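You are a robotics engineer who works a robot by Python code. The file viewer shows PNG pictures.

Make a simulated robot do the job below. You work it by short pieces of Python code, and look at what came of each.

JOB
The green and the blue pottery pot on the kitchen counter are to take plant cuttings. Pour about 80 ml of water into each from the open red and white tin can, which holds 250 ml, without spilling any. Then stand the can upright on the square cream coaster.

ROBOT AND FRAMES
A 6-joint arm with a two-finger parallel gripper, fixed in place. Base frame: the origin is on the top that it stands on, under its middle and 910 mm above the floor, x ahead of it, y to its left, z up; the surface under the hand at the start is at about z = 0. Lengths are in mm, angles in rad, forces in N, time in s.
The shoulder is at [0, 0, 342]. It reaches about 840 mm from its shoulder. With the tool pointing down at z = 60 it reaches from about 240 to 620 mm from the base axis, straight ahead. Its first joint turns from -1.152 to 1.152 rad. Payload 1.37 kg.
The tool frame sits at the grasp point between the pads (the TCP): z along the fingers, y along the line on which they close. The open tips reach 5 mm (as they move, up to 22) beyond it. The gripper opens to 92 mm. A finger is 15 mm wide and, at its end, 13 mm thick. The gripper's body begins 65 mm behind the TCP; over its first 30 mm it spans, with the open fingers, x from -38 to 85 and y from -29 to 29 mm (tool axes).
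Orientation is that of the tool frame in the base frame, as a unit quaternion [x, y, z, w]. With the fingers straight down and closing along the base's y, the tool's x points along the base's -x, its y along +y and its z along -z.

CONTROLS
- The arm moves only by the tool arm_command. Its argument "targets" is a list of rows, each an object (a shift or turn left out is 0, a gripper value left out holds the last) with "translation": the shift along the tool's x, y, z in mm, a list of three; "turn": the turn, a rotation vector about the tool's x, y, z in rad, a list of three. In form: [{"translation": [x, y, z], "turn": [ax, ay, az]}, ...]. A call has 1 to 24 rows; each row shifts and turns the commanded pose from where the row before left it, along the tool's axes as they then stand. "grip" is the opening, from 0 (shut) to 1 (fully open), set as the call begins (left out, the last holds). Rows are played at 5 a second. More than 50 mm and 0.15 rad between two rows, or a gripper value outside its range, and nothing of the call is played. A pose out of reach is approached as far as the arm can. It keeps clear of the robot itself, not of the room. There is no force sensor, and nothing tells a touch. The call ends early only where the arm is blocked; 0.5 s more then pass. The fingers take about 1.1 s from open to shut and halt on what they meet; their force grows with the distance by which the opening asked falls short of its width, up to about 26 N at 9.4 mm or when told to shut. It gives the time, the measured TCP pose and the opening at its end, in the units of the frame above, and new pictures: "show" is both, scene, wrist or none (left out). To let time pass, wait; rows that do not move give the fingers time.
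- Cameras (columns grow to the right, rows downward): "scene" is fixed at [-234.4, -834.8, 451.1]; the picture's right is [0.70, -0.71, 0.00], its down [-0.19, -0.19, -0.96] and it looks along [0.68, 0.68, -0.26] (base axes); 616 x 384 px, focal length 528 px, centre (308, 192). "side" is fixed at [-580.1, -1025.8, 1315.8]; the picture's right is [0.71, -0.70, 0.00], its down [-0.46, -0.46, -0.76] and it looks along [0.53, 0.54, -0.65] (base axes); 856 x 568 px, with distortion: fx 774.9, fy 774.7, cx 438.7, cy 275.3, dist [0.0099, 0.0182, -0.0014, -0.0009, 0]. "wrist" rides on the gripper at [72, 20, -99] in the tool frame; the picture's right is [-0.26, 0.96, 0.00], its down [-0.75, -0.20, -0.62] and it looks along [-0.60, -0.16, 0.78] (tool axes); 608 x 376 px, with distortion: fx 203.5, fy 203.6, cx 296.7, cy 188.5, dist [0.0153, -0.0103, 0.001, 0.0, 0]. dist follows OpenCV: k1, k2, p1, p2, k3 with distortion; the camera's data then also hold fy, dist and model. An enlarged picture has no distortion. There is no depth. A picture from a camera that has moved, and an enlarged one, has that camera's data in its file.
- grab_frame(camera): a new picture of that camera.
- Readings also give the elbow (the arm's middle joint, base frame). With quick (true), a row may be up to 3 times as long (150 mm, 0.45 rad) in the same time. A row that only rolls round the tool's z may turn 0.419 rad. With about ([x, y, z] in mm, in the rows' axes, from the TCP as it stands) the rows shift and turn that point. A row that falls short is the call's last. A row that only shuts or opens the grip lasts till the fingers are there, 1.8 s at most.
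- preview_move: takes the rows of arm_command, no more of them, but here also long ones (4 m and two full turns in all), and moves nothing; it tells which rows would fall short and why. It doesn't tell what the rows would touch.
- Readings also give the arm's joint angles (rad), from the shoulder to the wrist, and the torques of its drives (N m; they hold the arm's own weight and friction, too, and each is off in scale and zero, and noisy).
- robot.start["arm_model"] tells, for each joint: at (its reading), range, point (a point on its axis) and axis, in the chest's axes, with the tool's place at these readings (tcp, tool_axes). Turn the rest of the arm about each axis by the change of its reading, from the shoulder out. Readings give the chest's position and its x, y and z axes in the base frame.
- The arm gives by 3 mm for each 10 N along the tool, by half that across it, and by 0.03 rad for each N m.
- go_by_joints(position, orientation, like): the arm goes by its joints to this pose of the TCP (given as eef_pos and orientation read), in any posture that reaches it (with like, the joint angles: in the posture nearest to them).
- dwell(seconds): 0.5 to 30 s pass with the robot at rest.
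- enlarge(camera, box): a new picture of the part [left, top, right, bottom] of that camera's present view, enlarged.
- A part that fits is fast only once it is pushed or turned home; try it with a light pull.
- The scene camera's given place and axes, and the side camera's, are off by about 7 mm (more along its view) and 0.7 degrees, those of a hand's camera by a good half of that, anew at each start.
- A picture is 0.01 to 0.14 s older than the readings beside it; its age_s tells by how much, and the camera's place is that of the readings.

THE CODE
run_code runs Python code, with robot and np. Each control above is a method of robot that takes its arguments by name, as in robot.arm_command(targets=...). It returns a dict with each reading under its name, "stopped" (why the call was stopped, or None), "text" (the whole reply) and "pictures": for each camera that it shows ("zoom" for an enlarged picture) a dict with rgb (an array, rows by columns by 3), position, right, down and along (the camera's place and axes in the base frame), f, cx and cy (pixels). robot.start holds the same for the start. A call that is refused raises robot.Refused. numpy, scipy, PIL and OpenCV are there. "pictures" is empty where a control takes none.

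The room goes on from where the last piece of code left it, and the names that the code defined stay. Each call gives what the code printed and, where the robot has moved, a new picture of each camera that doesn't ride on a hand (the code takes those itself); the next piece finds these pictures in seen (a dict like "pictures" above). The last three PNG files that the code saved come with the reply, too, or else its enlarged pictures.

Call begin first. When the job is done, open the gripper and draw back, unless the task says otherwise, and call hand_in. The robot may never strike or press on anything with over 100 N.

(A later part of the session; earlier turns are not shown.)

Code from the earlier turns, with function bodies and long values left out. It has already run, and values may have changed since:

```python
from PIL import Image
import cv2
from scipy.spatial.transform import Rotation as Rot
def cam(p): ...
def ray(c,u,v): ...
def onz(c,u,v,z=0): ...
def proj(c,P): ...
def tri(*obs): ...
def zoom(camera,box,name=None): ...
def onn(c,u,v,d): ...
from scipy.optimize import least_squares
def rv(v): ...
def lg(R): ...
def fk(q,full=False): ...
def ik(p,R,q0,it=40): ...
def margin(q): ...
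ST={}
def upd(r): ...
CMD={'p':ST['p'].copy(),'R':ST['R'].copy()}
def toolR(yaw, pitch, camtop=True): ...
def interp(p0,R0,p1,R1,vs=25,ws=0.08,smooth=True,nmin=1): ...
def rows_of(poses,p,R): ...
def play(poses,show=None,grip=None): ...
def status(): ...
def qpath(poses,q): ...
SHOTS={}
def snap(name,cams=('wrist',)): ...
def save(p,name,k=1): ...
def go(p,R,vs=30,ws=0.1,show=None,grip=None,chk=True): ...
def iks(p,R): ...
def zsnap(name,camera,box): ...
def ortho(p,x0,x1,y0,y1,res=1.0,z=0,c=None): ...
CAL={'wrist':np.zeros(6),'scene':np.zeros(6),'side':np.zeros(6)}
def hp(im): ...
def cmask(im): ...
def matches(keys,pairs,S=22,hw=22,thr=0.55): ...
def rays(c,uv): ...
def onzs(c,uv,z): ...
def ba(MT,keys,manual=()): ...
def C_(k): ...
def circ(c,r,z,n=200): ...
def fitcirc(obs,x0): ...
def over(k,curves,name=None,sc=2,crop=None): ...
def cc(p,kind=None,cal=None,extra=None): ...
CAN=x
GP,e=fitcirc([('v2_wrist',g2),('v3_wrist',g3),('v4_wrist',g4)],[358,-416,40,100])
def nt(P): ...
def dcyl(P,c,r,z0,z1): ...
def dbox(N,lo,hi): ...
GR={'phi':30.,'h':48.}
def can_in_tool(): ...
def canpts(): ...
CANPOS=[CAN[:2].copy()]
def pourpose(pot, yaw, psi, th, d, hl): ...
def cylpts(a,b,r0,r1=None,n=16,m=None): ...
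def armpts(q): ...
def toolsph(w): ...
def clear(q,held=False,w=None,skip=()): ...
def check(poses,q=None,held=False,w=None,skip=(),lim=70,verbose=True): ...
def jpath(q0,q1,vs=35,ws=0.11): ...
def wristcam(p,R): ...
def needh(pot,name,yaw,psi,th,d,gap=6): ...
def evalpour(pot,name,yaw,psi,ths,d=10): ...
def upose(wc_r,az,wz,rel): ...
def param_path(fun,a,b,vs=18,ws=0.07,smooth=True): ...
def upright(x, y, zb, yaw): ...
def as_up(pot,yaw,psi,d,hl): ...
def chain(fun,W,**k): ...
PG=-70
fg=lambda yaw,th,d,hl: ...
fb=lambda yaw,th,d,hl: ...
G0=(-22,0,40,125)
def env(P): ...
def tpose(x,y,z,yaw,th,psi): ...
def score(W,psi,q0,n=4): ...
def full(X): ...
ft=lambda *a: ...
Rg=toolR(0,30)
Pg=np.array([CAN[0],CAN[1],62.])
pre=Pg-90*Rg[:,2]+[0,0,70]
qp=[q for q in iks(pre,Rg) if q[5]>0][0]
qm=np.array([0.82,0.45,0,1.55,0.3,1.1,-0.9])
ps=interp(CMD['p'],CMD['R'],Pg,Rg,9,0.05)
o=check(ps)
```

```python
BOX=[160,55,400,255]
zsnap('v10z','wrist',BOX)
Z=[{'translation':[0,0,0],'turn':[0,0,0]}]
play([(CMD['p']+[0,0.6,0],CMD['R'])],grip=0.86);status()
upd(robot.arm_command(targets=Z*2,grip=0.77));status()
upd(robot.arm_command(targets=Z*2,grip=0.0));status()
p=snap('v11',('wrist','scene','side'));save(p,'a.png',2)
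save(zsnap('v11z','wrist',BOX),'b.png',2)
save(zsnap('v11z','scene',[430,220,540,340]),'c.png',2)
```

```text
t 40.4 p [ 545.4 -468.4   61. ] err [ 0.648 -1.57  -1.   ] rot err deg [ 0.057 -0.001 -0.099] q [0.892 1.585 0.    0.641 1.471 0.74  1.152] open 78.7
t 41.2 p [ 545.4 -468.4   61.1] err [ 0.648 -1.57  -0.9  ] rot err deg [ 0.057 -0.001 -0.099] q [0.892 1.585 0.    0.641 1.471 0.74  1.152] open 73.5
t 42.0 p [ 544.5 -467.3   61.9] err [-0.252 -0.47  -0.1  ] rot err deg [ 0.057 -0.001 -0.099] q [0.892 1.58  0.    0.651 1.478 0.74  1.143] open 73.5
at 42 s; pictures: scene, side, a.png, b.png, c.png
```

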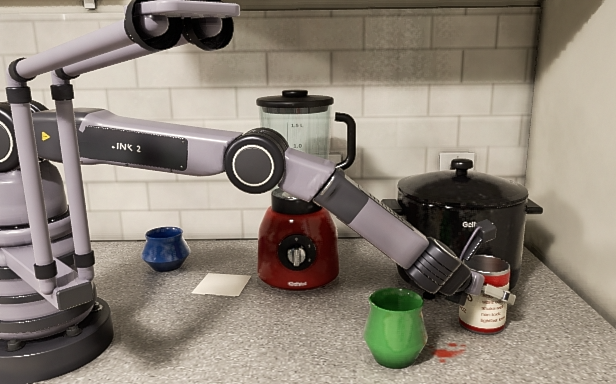

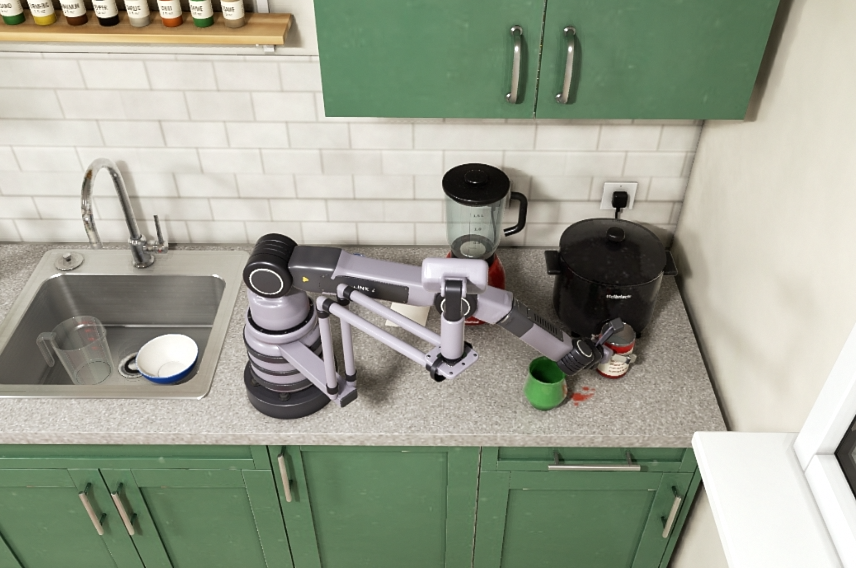

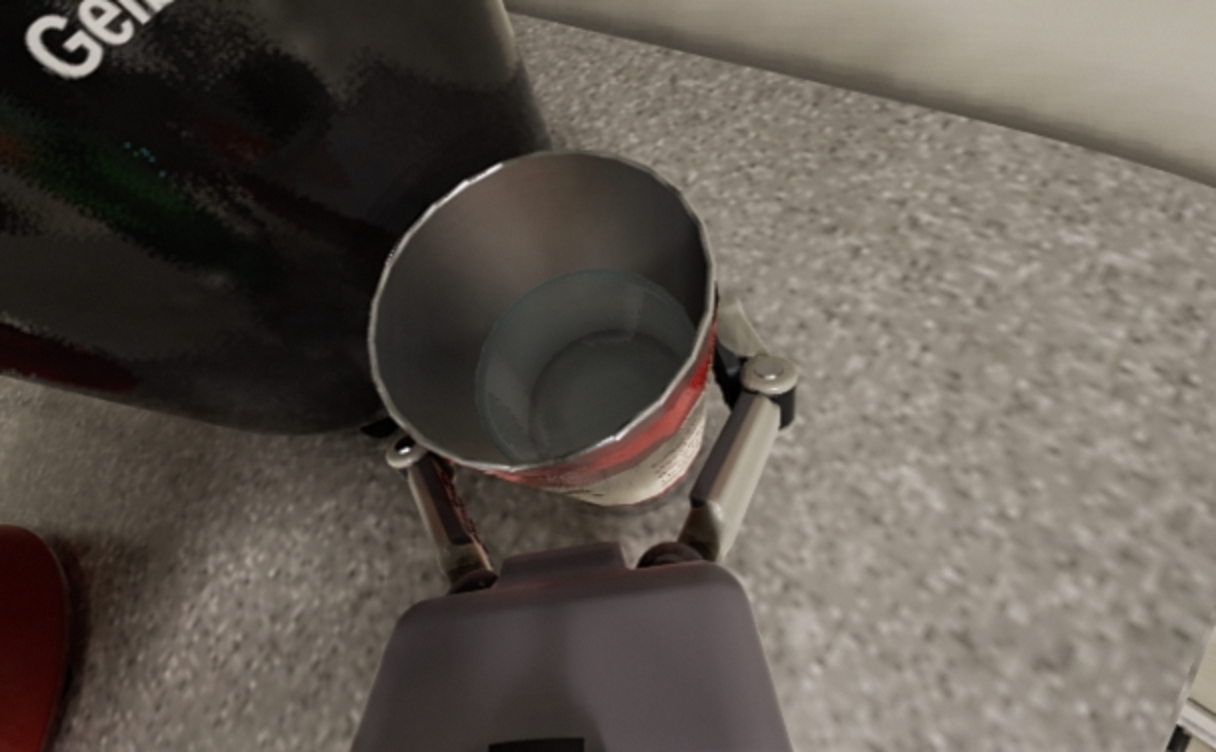

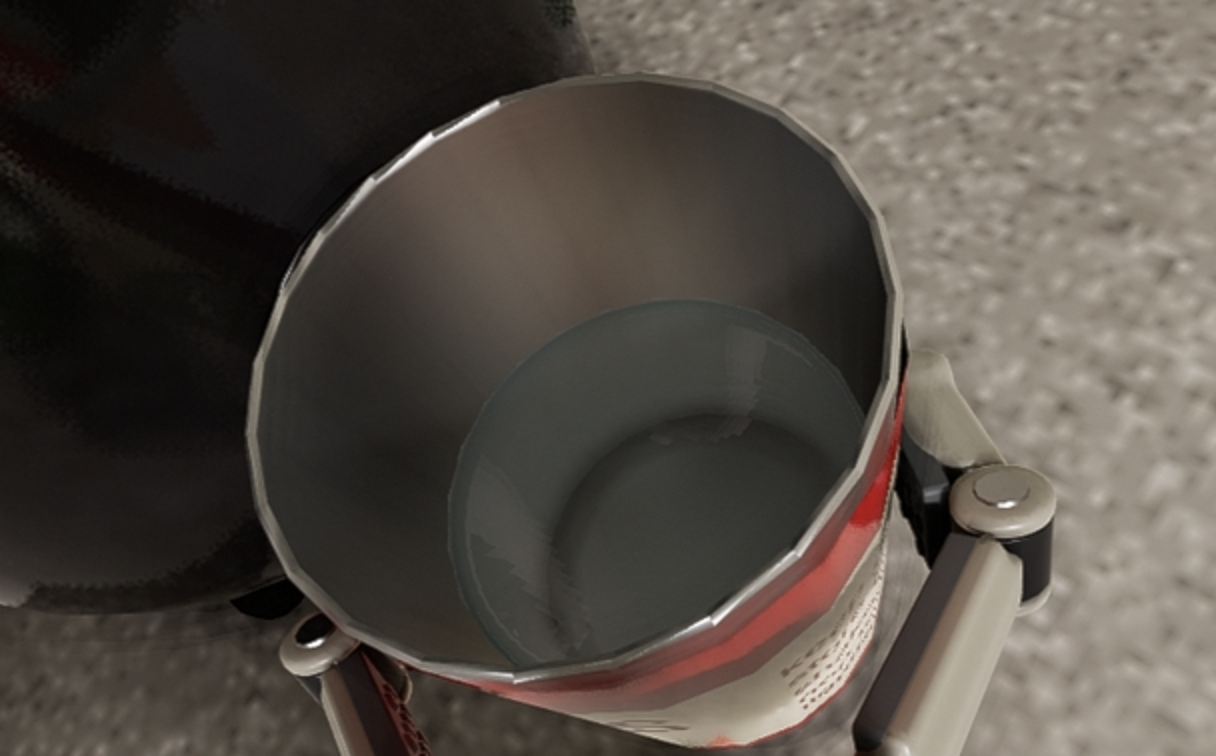

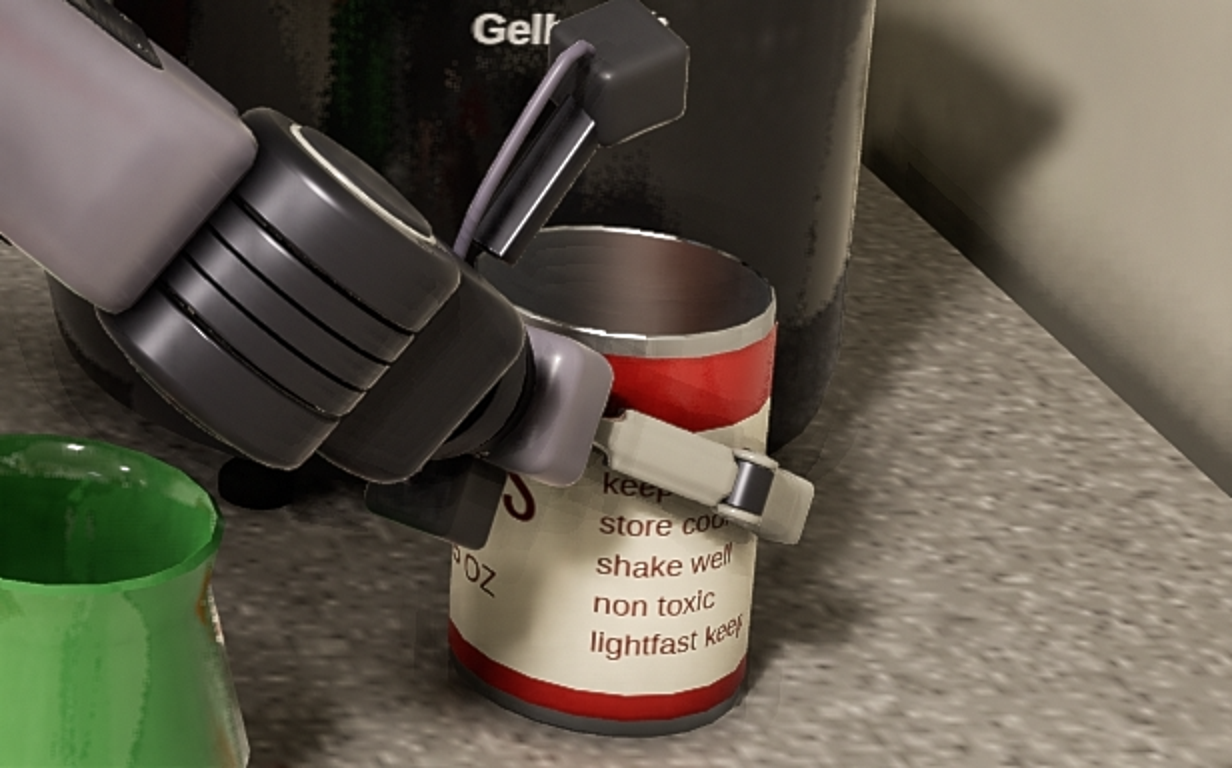

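```python
CANPOS[0]=None
ps=chain(upright,[(CAN[0],CAN[1],0,0),(CAN[0]-7,CAN[1]-3,28,0)],vs=6);o=check(ps,held=True)
play(ps);upd(robot.dwell(seconds=1.5));status()
p=snap('v12',('wrist','scene','side'))
save(zsnap('v12z','wrist',BOX),'b.png',2)
a=SHOTS['v11z_wrist']['rgb'].astype(int);b=SHOTS['v12z_wrist']['rgb'].astype(int)
save(np.clip(128+2*(a-b),0,255).astype(np.uint8),'c.png',2)
```

```text
n 8 margin 0.21 ikerr 0.0000 maxdq 0.02 minj6 0.75 {'counter': (1.7, 'can', 0), 'cooker': (4.0, 'can', 0), 'green': (19.4, 'wrist', 0)} qend [0.905 1.493 0.    0.754 1.49  0.752 1.114]
t 45.6 p [ 536.6 -469.6   90.4] err [-1.152  0.83   0.4  ] rot err deg [ 0.057 -0.001 -0.099] q [0.904 1.485 0.    0.768 1.497 0.749 1.107] open 73.5
at 46 s; pictures: scene, side, b.png, c.png
```

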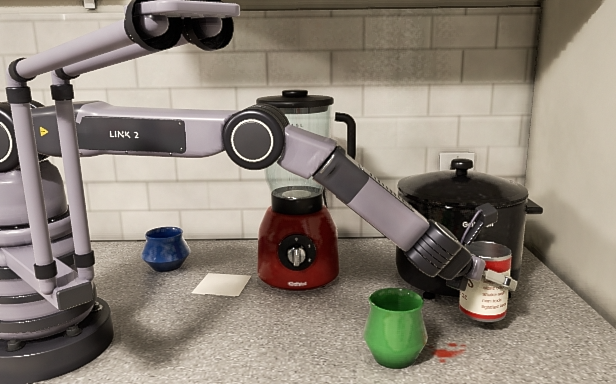

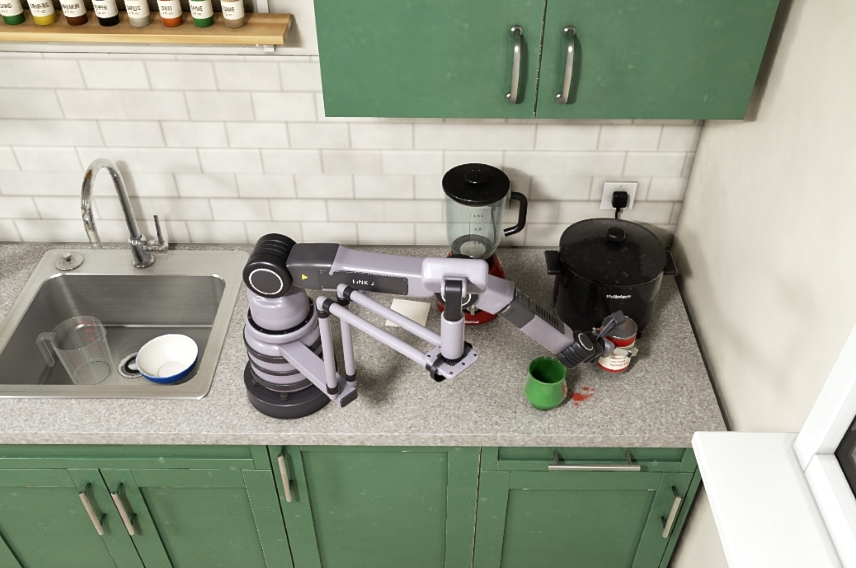

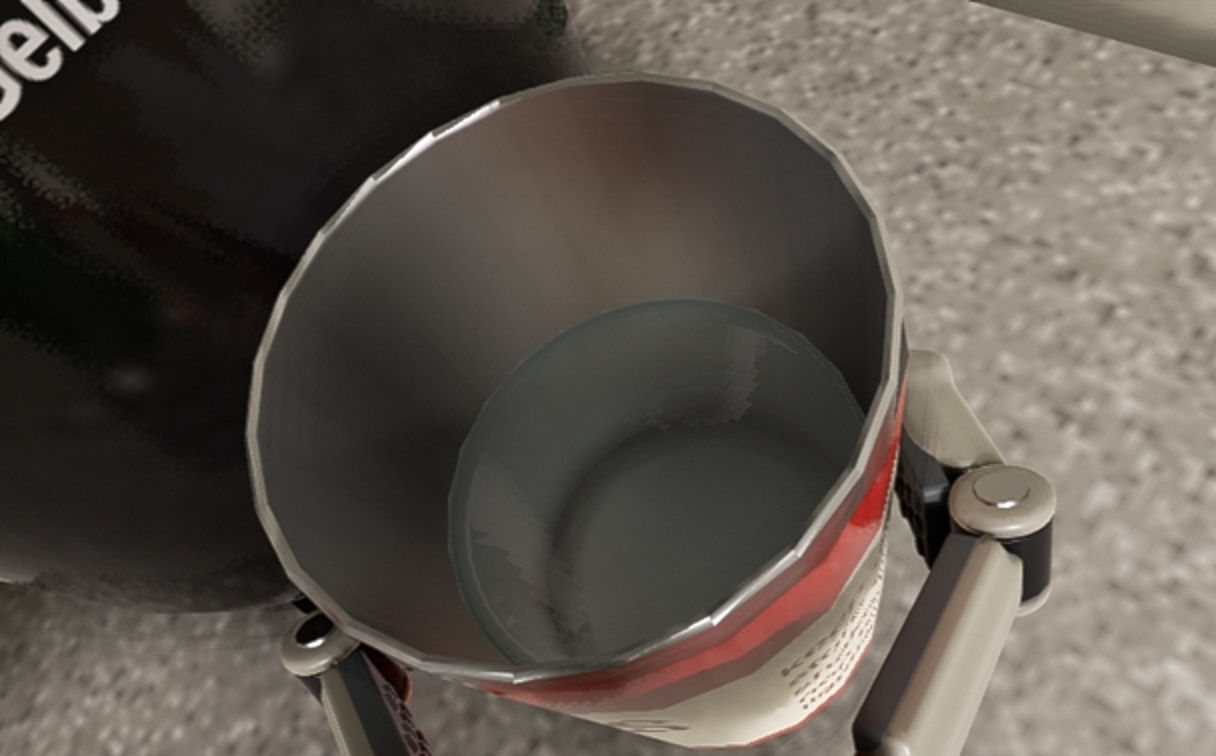

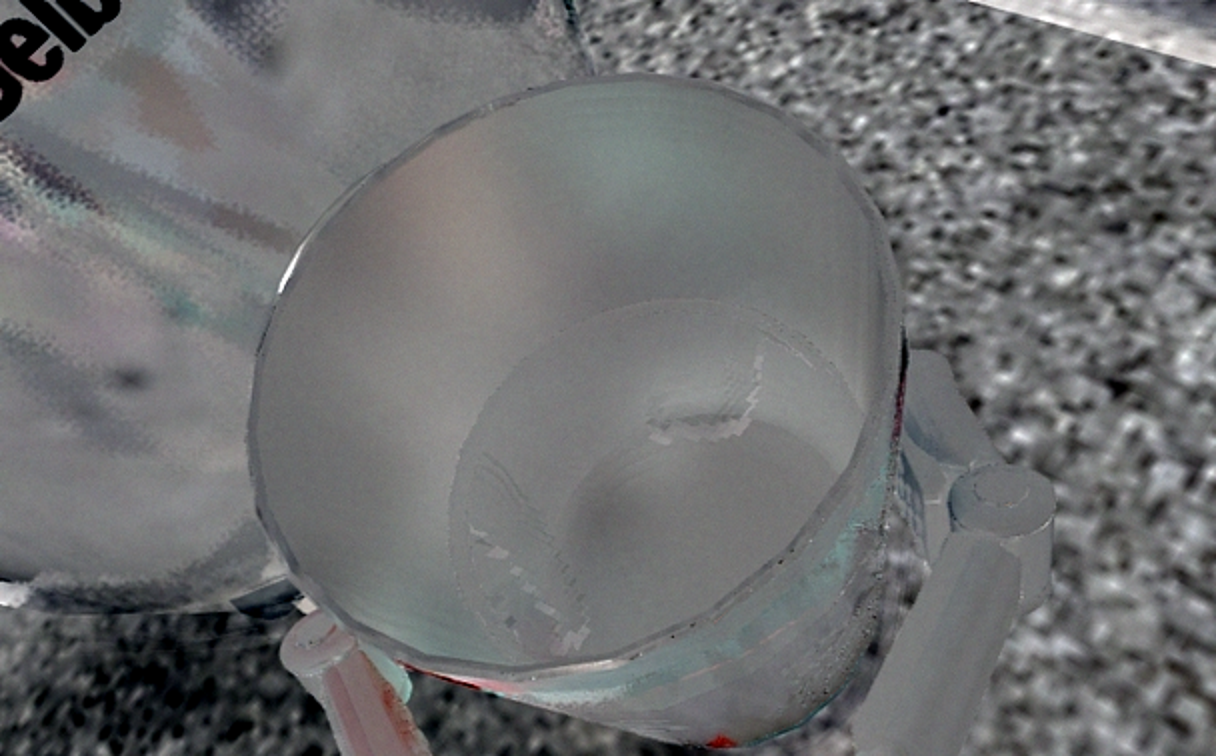

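```python
V24=np.array([(640,77),(714,87),(780,112),(837,157),(876,217),(897,294),(893,382),(862,470),(798,555),(712,622),(615,665),(514,679),(417,663),(345,623),(289,570),(260,505),(251,432),(259,360),(283,292),(322,230),(371,178),(432,135),(498,102),(570,82)])/2-.25
def toolcam(k):
    p=SHOTS[k];c=cc(p,'wrist');R=p['tR'];c=dict(c)
    # fixed mount, from the first pictures
    M=W_Rm;c['right'],c['down'],c['along']=(M@rv(CAL['wrist'][3:]/1000)).T;c['position']=W_pm+M@CAL['wrist'][:3];return c
ks=[k for k in SHOTS if k.endswith('wrist')]
W_Rm=Rot.from_matrix([SHOTS[k]['tR'].T@np.stack([SHOTS[k][a] for a in('right','down','along')],1) for k in ks]).mean().as_matrix()
W_pm=np.mean([SHOTS[k]['tR'].T@(SHOTS[k]['position']-SHOTS[k]['tp']) for k in ks],0);print(W_pm,np.std([SHOTS[k]['tR'].T@(SHOTS[k]['position']-SHOTS[k]['tp']) for k in ks],0))
tc=toolcam('v12z_wrist');A0=can_in_tool();an=-np.arange(24)*np.pi/12
def rimf(x,r=36.6):
    A=A0@rv(x[3:6]);c=A0@(np.array([0,0,48])+x[:3]);return c+(A@np.stack([r*np.cos(an),r*np.sin(an),0*an])).T
so=least_squares(lambda x:(proj(tc,rimf(x))-V24).ravel(),np.zeros(6),loss='soft_l1');print(so.x[:3],np.degrees(so.x[3:]),so.fun.std())
XR=so.x
wl=np.array([(513,662),(480,620),(456,570),(448,515),(458,455),(485,400),(530,352),(590,316),(660,299),(730,303),(790,327),(835,370),(862,412)])/2-.25
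c0=A0@(np.array([0,0,48])+XR[:3])
def f(y,A):
    d=rays(tc,wl);o=tc['position'];n=A[:,2];t=((c0-y[0]*n-o)@n)/(d@n);P=o+d*t[:,None]-c0
    return np.linalg.norm(P-np.outer(P@n,n),axis=1)-y[1]
for A in (A0,A0@rv(XR[3:])):
    so=least_squares(f,[45,35.6],args=(A,));print(so.x,so.fun.std())
def vol(th,R=35.7,Hh=107.7,head=0):
    x=np.linspace(-R,R,2001);w=2*np.sqrt(R*R-x*x);h=np.clip(Hh+head/np.cos(np.radians(th))-(R-x)*np.tan(np.radians(th)),0,Hh)
    return np.trapezoid(w*h,x)/1000 if hasattr(np,'trapezoid') else np.trapz(w*h,x)/1000
for th in range(48,80,2): print(th,round(vol(th),1),round(vol(th,head=1),1),end=' | ')
```

```text
[ 71.947  19.489 -97.567] [0.827 0.886 0.705]
[ 0.143  0.428 -0.216] [  0.169   0.412 -24.613] 1.0984709036905524
[44.126 34.869] 0.23404563368993458
[43.518 34.659] 0.44165510899688315
48 272.5 278.4 | 50 260.9 267.1 | 52 248.3 254.8 | 54 234.5 241.3 | 56 219.3 226.5 | 58 202.7 210.1 | 60 185.6 193.0 | 62 168.5 175.9 | 64 151.6 158.9 | 66 135.1 142.2 | 68 119.2 126.1 | 70 103.8 110.5 | 72 89.1 95.5 | 74 75.0 81.2 | 76 61.8 67.6 | 78 49.3 54.8 |
at 46 s; pictures: none, as the robot has not moved
```

```python
GR['A']=A0@rv([XR[3]*.5,XR[4]*.5,0]);GR['c']=c0
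W1=[(CAN[0]-7,CAN[1]-3,28,0),(CAN[0]-45,CAN[1]+5,118,-8),as_up(GP,G0[0],PG,*G0[2:])]
ps=chain(upright,W1,vs=14,ws=0.05);o=check(ps,held=True)
play(ps);upd(robot.dwell(seconds=1));status()
p=snap('v13',('wrist','scene','side'));over('v13_wrist',[circ(GP,GP[2],GP[3],60)],'a.png')
GS=(-52,42,14,66)
ps=chain(fg,[G0,GS],vs=9,ws=0.04);o=check(ps,held=True)
play(ps);upd(robot.dwell(seconds=1));status()
p=snap('v14',('wrist','scene','side'));over('v14_wrist',[circ(GP,GP[2],GP[3],60)],'b.png')
save(zsnap('v14z','scene',[310,170,510,370]),'c.png',2)
```

```text
n 31 margin 0.18 ikerr 0.0000 maxdq 0.07 minj6 0.67 {'counter': (30.6, 'can', 0), 'cooker': (11.9, 'can', 0), 'green': (14.3, 'can', 30), 'mast': (56.5, 'upper', 30)} qend [0.939 0.879 0.    2.182 2.56  0.983 0.049]
t 53.4 p [ 362.8 -345.1  172.3] err [ 0.922 -0.578 -0.212] rot err deg [-0.224  0.149 -0.198] q [0.935 0.88  0.    2.18  2.567 0.979 0.045] open 73.5
n 34 margin 0.18 ikerr 0.0000 maxdq 0.04 minj6 0.80 {'green': (9.5, 'can', 7), 'mast': (56.6, 'upper', 0)} qend [0.861 0.931 0.    2.028 2.636 0.804 0.975]
t 62.0 p [ 397.2 -360.   150.2] err [-0.594 -1.263  0.312] rot err deg [-0.406  0.131  0.154] q [0.86  0.93  0.    2.028 2.637 0.803 0.969] open 72.7
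at 62 s; pictures: scene, side, a.png, b.png, c.png
```

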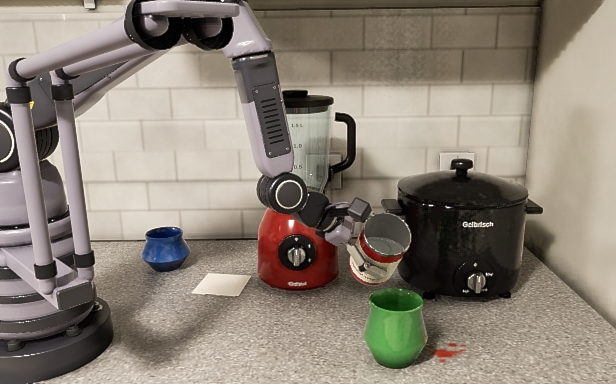

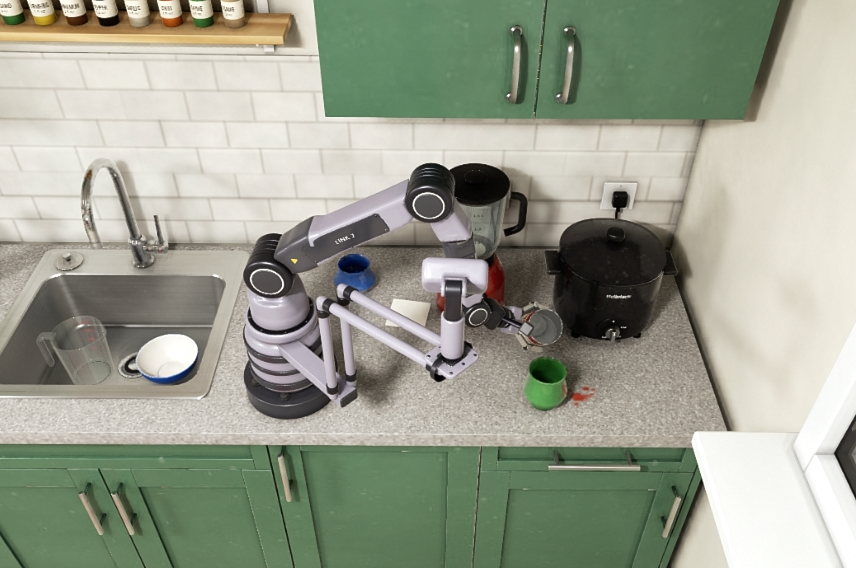

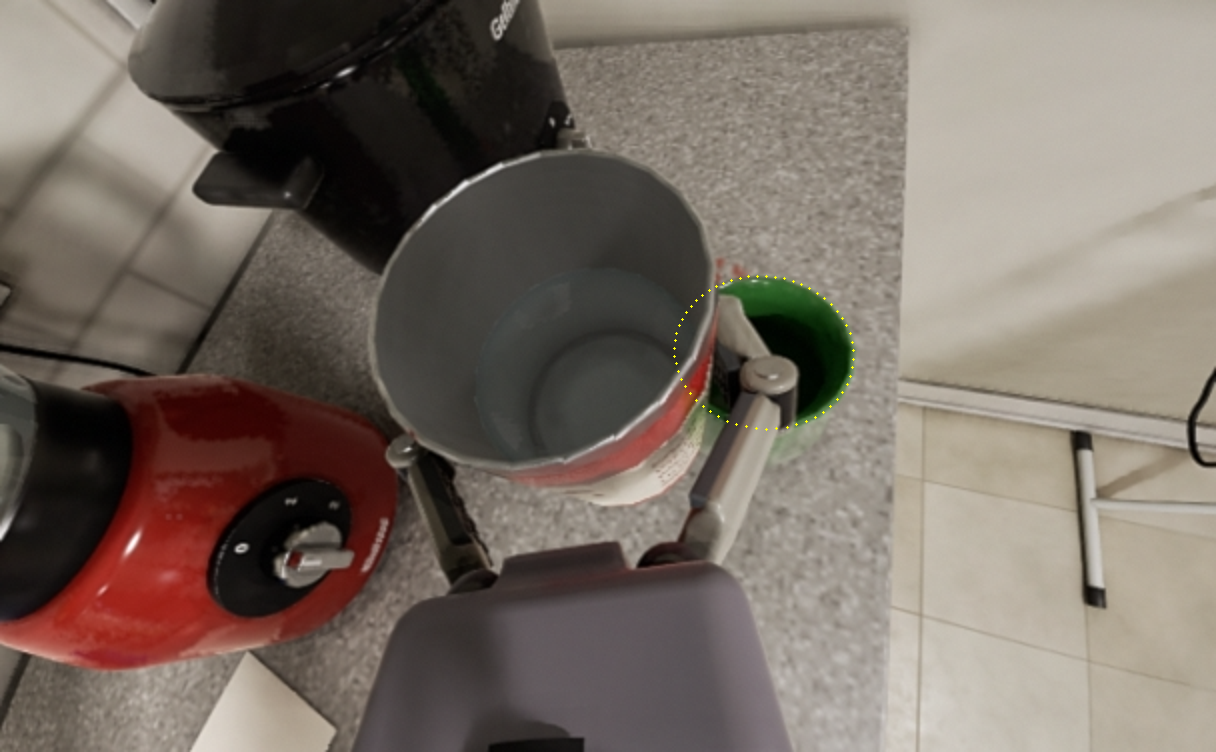

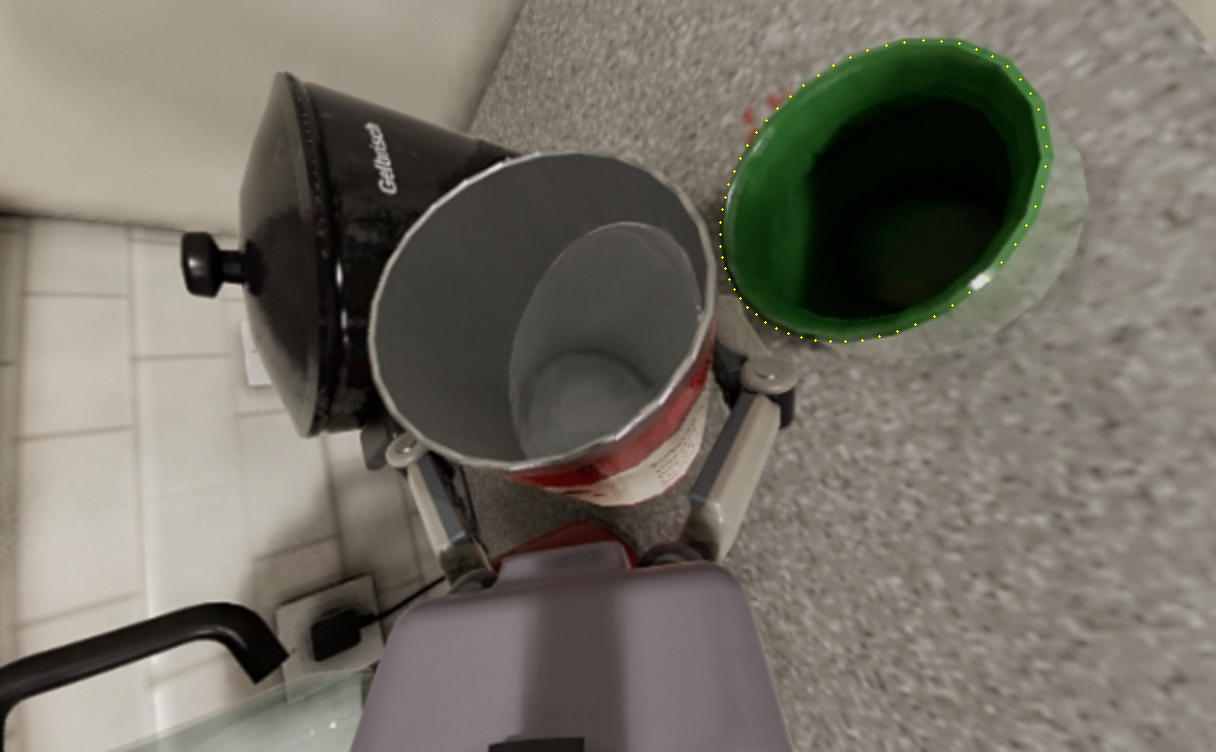

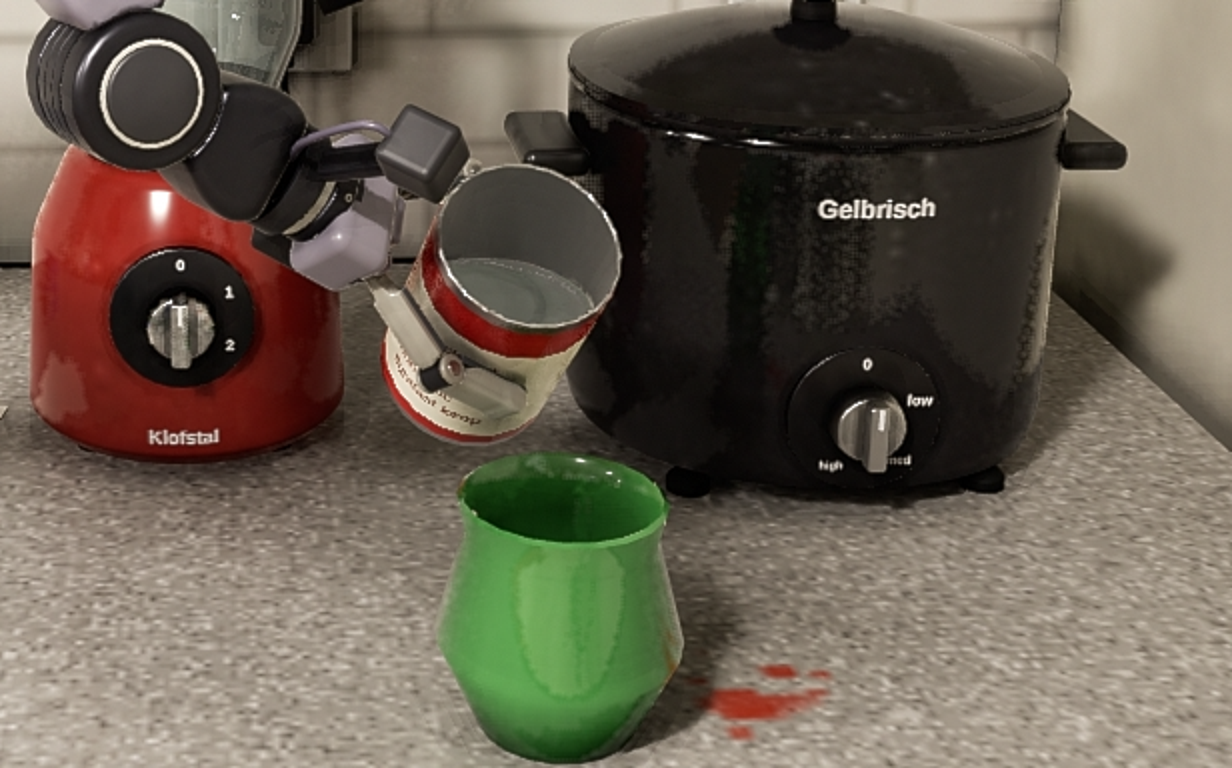

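```python
from scipy.optimize import brentq
RI,HI=35.6,107.6
def can_world(p=None,R=None):
    p=ST['p'] if p is None else p;R=ST['R'] if R is None else R
    return p+R@GR['c'],R@GR['A']
def tilt_now(R=None):
    c,A=can_world(None,R);return np.degrees(np.arccos(A[2,2]))
def lip_now():
    c,A=can_world();n=A[:,2];dn=np.array([0,0,-1.])+n*n[2];dn/=np.linalg.norm(dn);return c+36.5*dn
def volD(D,th):
    # D: depth of the surface under the rim's middle, along the can's axis
    x=np.linspace(-RI,RI,801);w=2*np.sqrt(np.maximum(RI*RI-x*x,0));h=np.clip(HI-D+x*np.tan(np.radians(th)),0,HI)
    return float(np.sum(w*h)*(x[1]-x[0])/1000)
def waterline_tool(R,V=None,D=None,n=90):
    A=GR['A'];g=R.T@np.array([0,0,1.]);th=np.degrees(np.arccos(np.clip(A[:,2]@g,-1,1)))
    if D is None: D=brentq(lambda D:volD(D,th)-V,-100,400)
    a=np.linspace(0,2*np.pi,n,endpoint=False);rad=(A@np.stack([RI*np.cos(a),RI*np.sin(a),0*a])).T
    s_=-D-(rad@g)/(A[:,2]@g);ok=(s_>-HI)&(s_<0)
    return (GR['c']+rad+np.outer(s_,A[:,2]))[ok]
def over_tool(k,curves,name,sc=2):
    im=np.array(Image.fromarray(SHOTS[k]['rgb']).resize((608*sc,376*sc),Image.BICUBIC));c=toolcam(k)
    for P,col in zip(curves,[(255,255,0),(255,0,255),(0,255,255),(0,255,0)]):
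        for u,v in (proj(c,P)+.5)*sc-.5: cv2.circle(im,(int(round(u)),int(round(v))),1,col,-1)
    save(im,name)
G1=(-55,49,8,54)
ps=chain(fg,[GS,G1],vs=5,ws=0.02);o=check(ps,held=True);GS=G1
play(ps);upd(robot.dwell(seconds=1));status();print(tilt_now(),lip_now()-[GP[0],GP[1],GP[3]])
p=snap('v15',('wrist','scene','side'));L=lip_now();over('v15_wrist',[circ(GP,GP[2],GP[3],60),np.array([[L[0],L[1],z] for z in np.arange(GP[3],L[2],3)])],'a.png')
zsnap('v15z','wrist',BOX);over_tool('v15z_wrist',[waterline_tool(ST['R'],250),rimf(XR)],'b.png')
save(zsnap('v15z','scene',[340,215,460,335]),'c.png',2)
```

```text
n 10 margin 0.23 ikerr 0.0000 maxdq 0.02 minj6 0.80 {'green': (6.6, 'tip', 9), 'mast': (66.8, 'upper', 9)} qend [0.884 0.958 0.    2.002 2.58  0.83  1.129]
t 65.2 p [ 397.9 -365.6  145.5] err [-0.178 -0.632  0.368] rot err deg [-0.133 -0.151  0.147] q [0.885 0.958 0.    2.    2.581 0.831 1.124] open 72.7
48.97778849408321 [ 4.386  5.94  54.391]
at 65 s; pictures: scene, side, a.png, b.png, c.png
```

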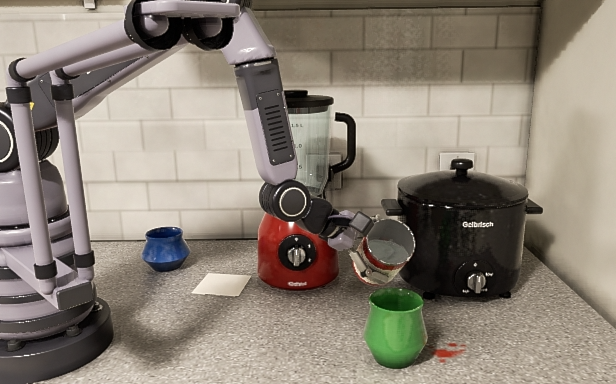

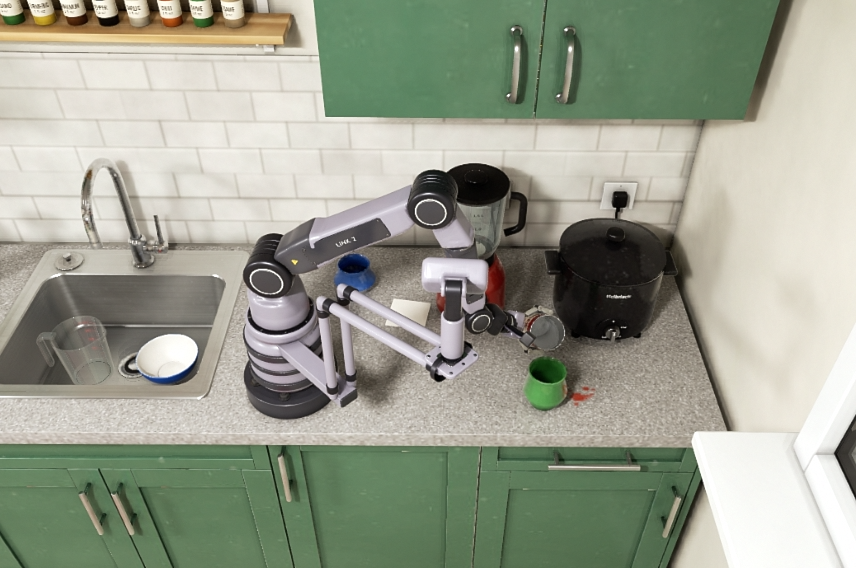

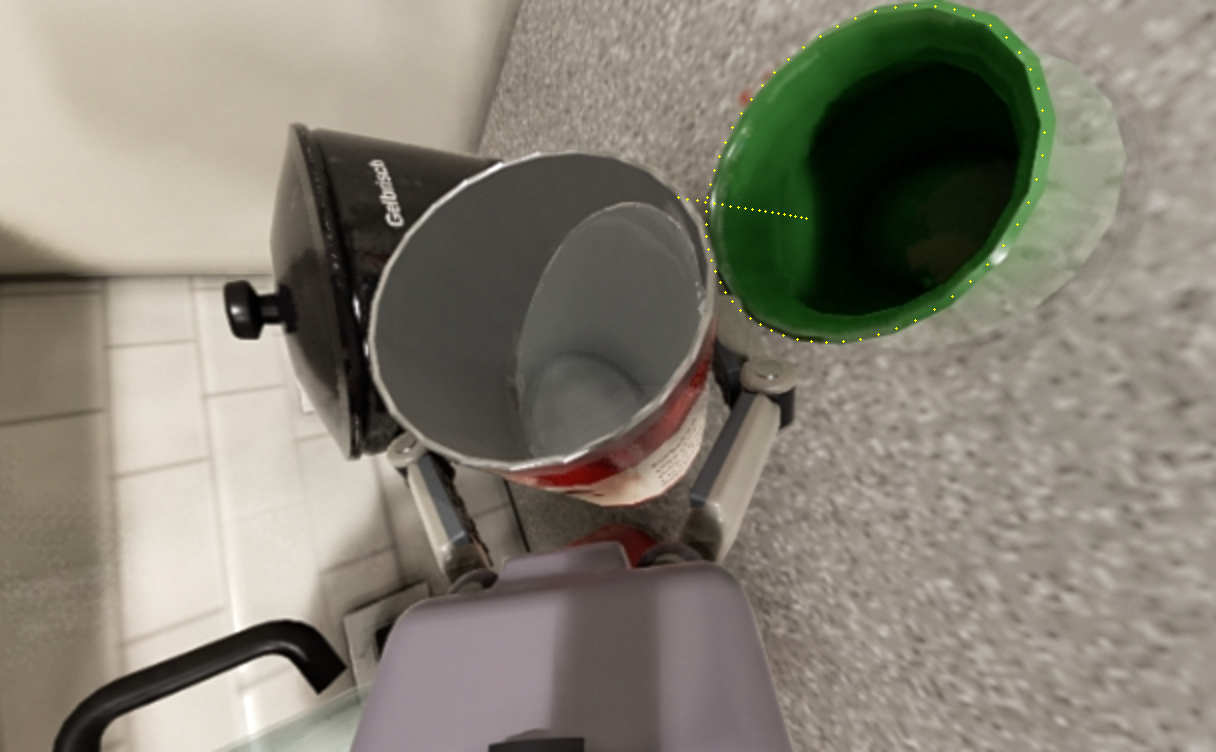

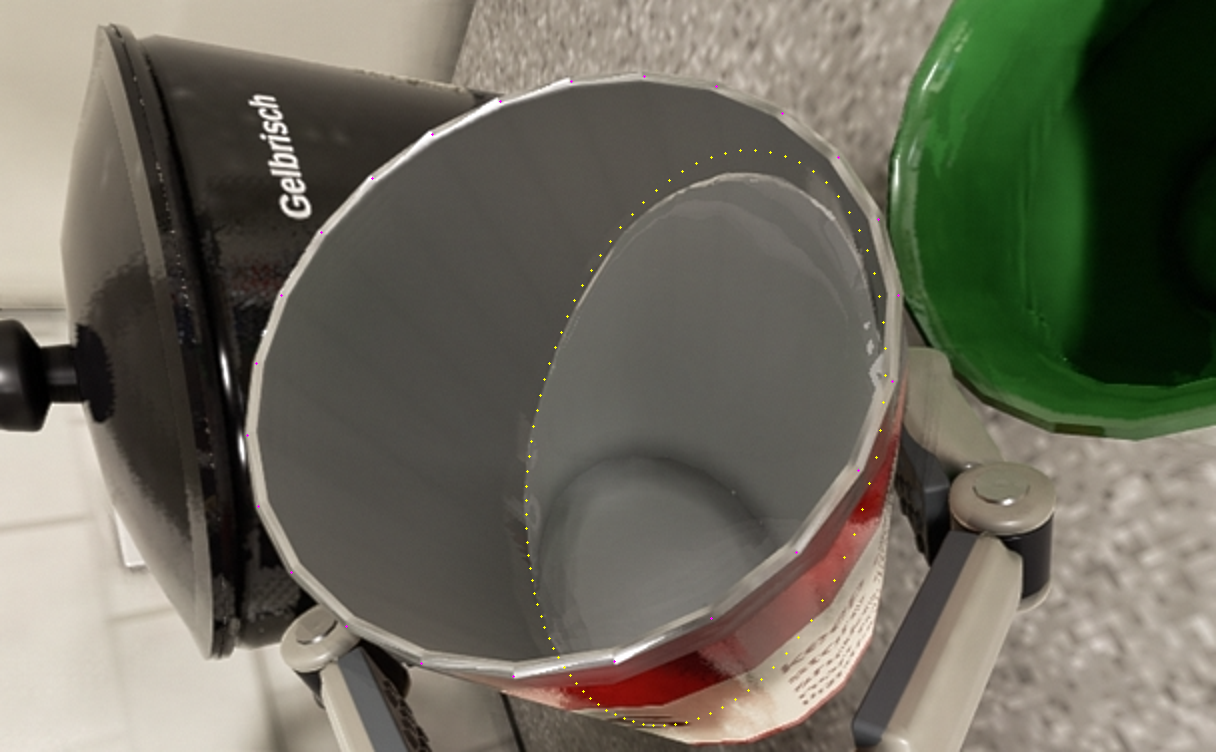

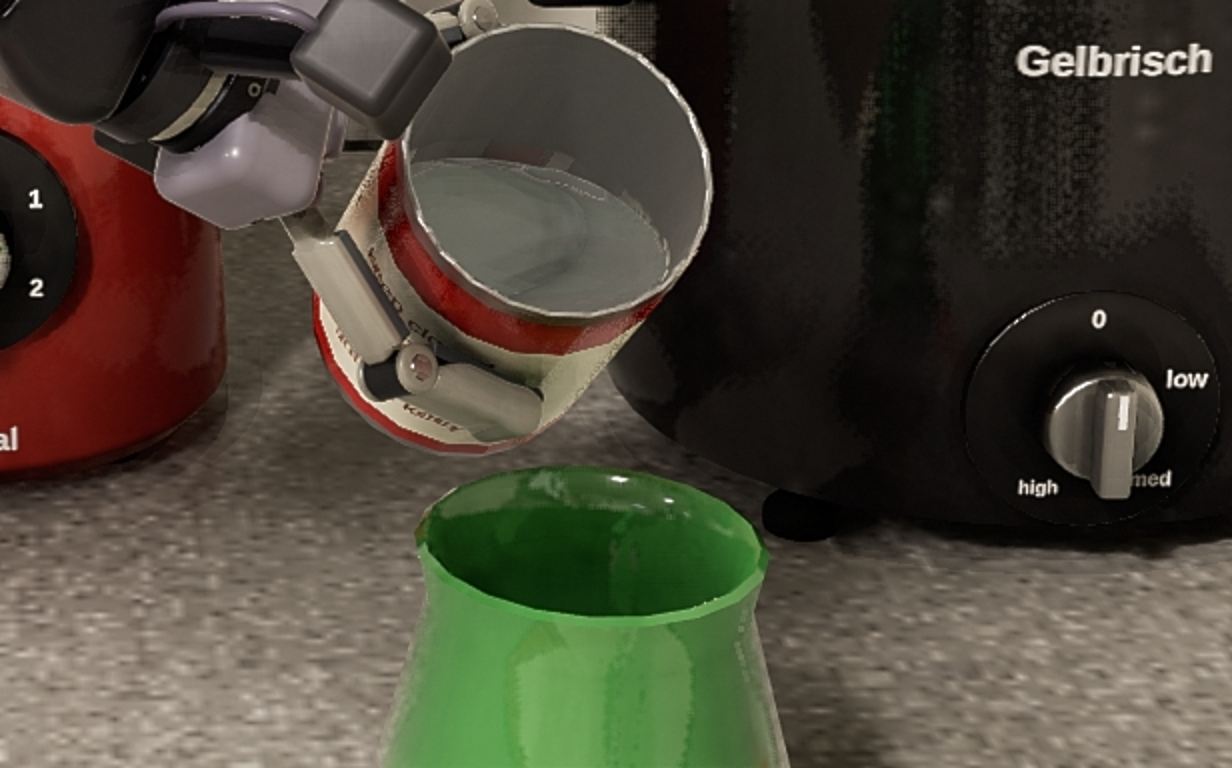

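```python
def fitwater(pts,R,free=False,r=35.55):
    pts=np.array(pts)/2-.25;d=rays(tc,pts);o=tc['position'];A=GR['A'];n=A[:,2];g0=R.T@np.array([0,0,1.])
    def f(y):
        g=rv(A@np.array([y[1],y[2],0]))@g0 if free else g0
        t=((GR['c']-y[0]*n-o)@g)/(d@g);P=o+d*t[:,None]-GR['c']
        return np.linalg.norm(P-np.outer(P@n,n),axis=1)-r,g
    so=least_squares(lambda y:f(y)[0],[55,0,0]);th=np.degrees(np.arccos(min(1,f(so.x)[1]@n)))
    return dict(D=round(so.x[0],2),th=round(th,2),V=round(volD(so.x[0],th),1),res=round(so.fun.std(),2))
w15=[(563,655),(540,590),(530,520),(534,440),(548,370),(580,295),(620,235),(670,195),(720,177),(760,174),(800,187),(835,215),(862,262),(877,320)]
for r_ in (35.55,35,34.5): print(r_,fitwater(w15,ST['R'],False,r_),fitwater(w15,ST['R'],True,r_),fitwater(wl*2+.5,SHOTS['v12z_wrist']['tR'],False,r_))
G1=(-56,56,8,48)
ps=chain(fg,[GS,G1],vs=4,ws=0.014,smooth=False);o=check(ps,held=True);GS=G1
play(ps,show='both');status()
for c_,v in ST['r']['pictures'].items(): SHOTS['v16_'+c_]=dict(v,tp=ST['p'],tR=ST['R'],q=ST['q'])
save(zsnap('v16z','scene',[340,215,460,335]),'b.png',2)
save(SHOTS['v16_wrist'],'a.png',2)
upd(robot.dwell(seconds=3));status();print(tilt_now())
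save(snap('v17'),'c.png',2)
```

```text
35.55 {'D': np.float64(46.71), 'th': np.float64(48.98), 'V': 242.4, 'res': np.float64(0.75)} {'D': np.float64(49.86), 'th': np.float64(49.07), 'V': 229.9, 'res': np.float64(0.27)} {'D': np.float64(45.12), 'th': np.float64(0.25), 'V': 248.8, 'res': np.float64(0.41)}
35 {'D': np.float64(45.83), 'th': np.float64(48.98), 'V': 245.9, 'res': np.float64(0.63)} {'D': np.float64(48.13), 'th': np.float64(49.05), 'V': 236.8, 'res': np.float64(0.35)} {'D': np.float64(44.22), 'th': np.float64(0.25), 'V': 252.3, 'res': np.float64(0.3)}
34.5 {'D': np.float64(45.03), 'th': np.float64(48.98), 'V': 249.1, 'res': np.float64(0.57)} {'D': np.float64(46.59), 'th': np.float64(49.06), 'V': 242.9, 'res': np.float64(0.43)} {'D': np.float64(43.4), 'th': np.float64(0.25), 'V': 255.6, 'res': np.float64(0.3)}
n 9 margin 0.21 ikerr 0.0000 maxdq 0.02 minj6 0.83 {'green': (6.4, 'tip', 2), 'mast': (62.3, 'upper', 8)} qend [0.908 0.971 0.    1.986 2.492 0.867 1.284]
t 67.3 p [ 398.9 -366.5  146.6] err [-0.178 -0.899  0.162] rot err deg [-0.119 -0.046  0.172] q [0.909 0.969 0.    1.984 2.489 0.866 1.283] open 72.7
t 71.3 p [ 399.  -366.5  146.8] err [-0.078 -0.899  0.362] rot err deg [-0.119 -0.046  0.172] q [0.909 0.969 0.    1.984 2.487 0.867 1.285] open 72.7
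55.930190978706456
at 71 s; pictures: scene, side, b.png, a.png, c.png
```

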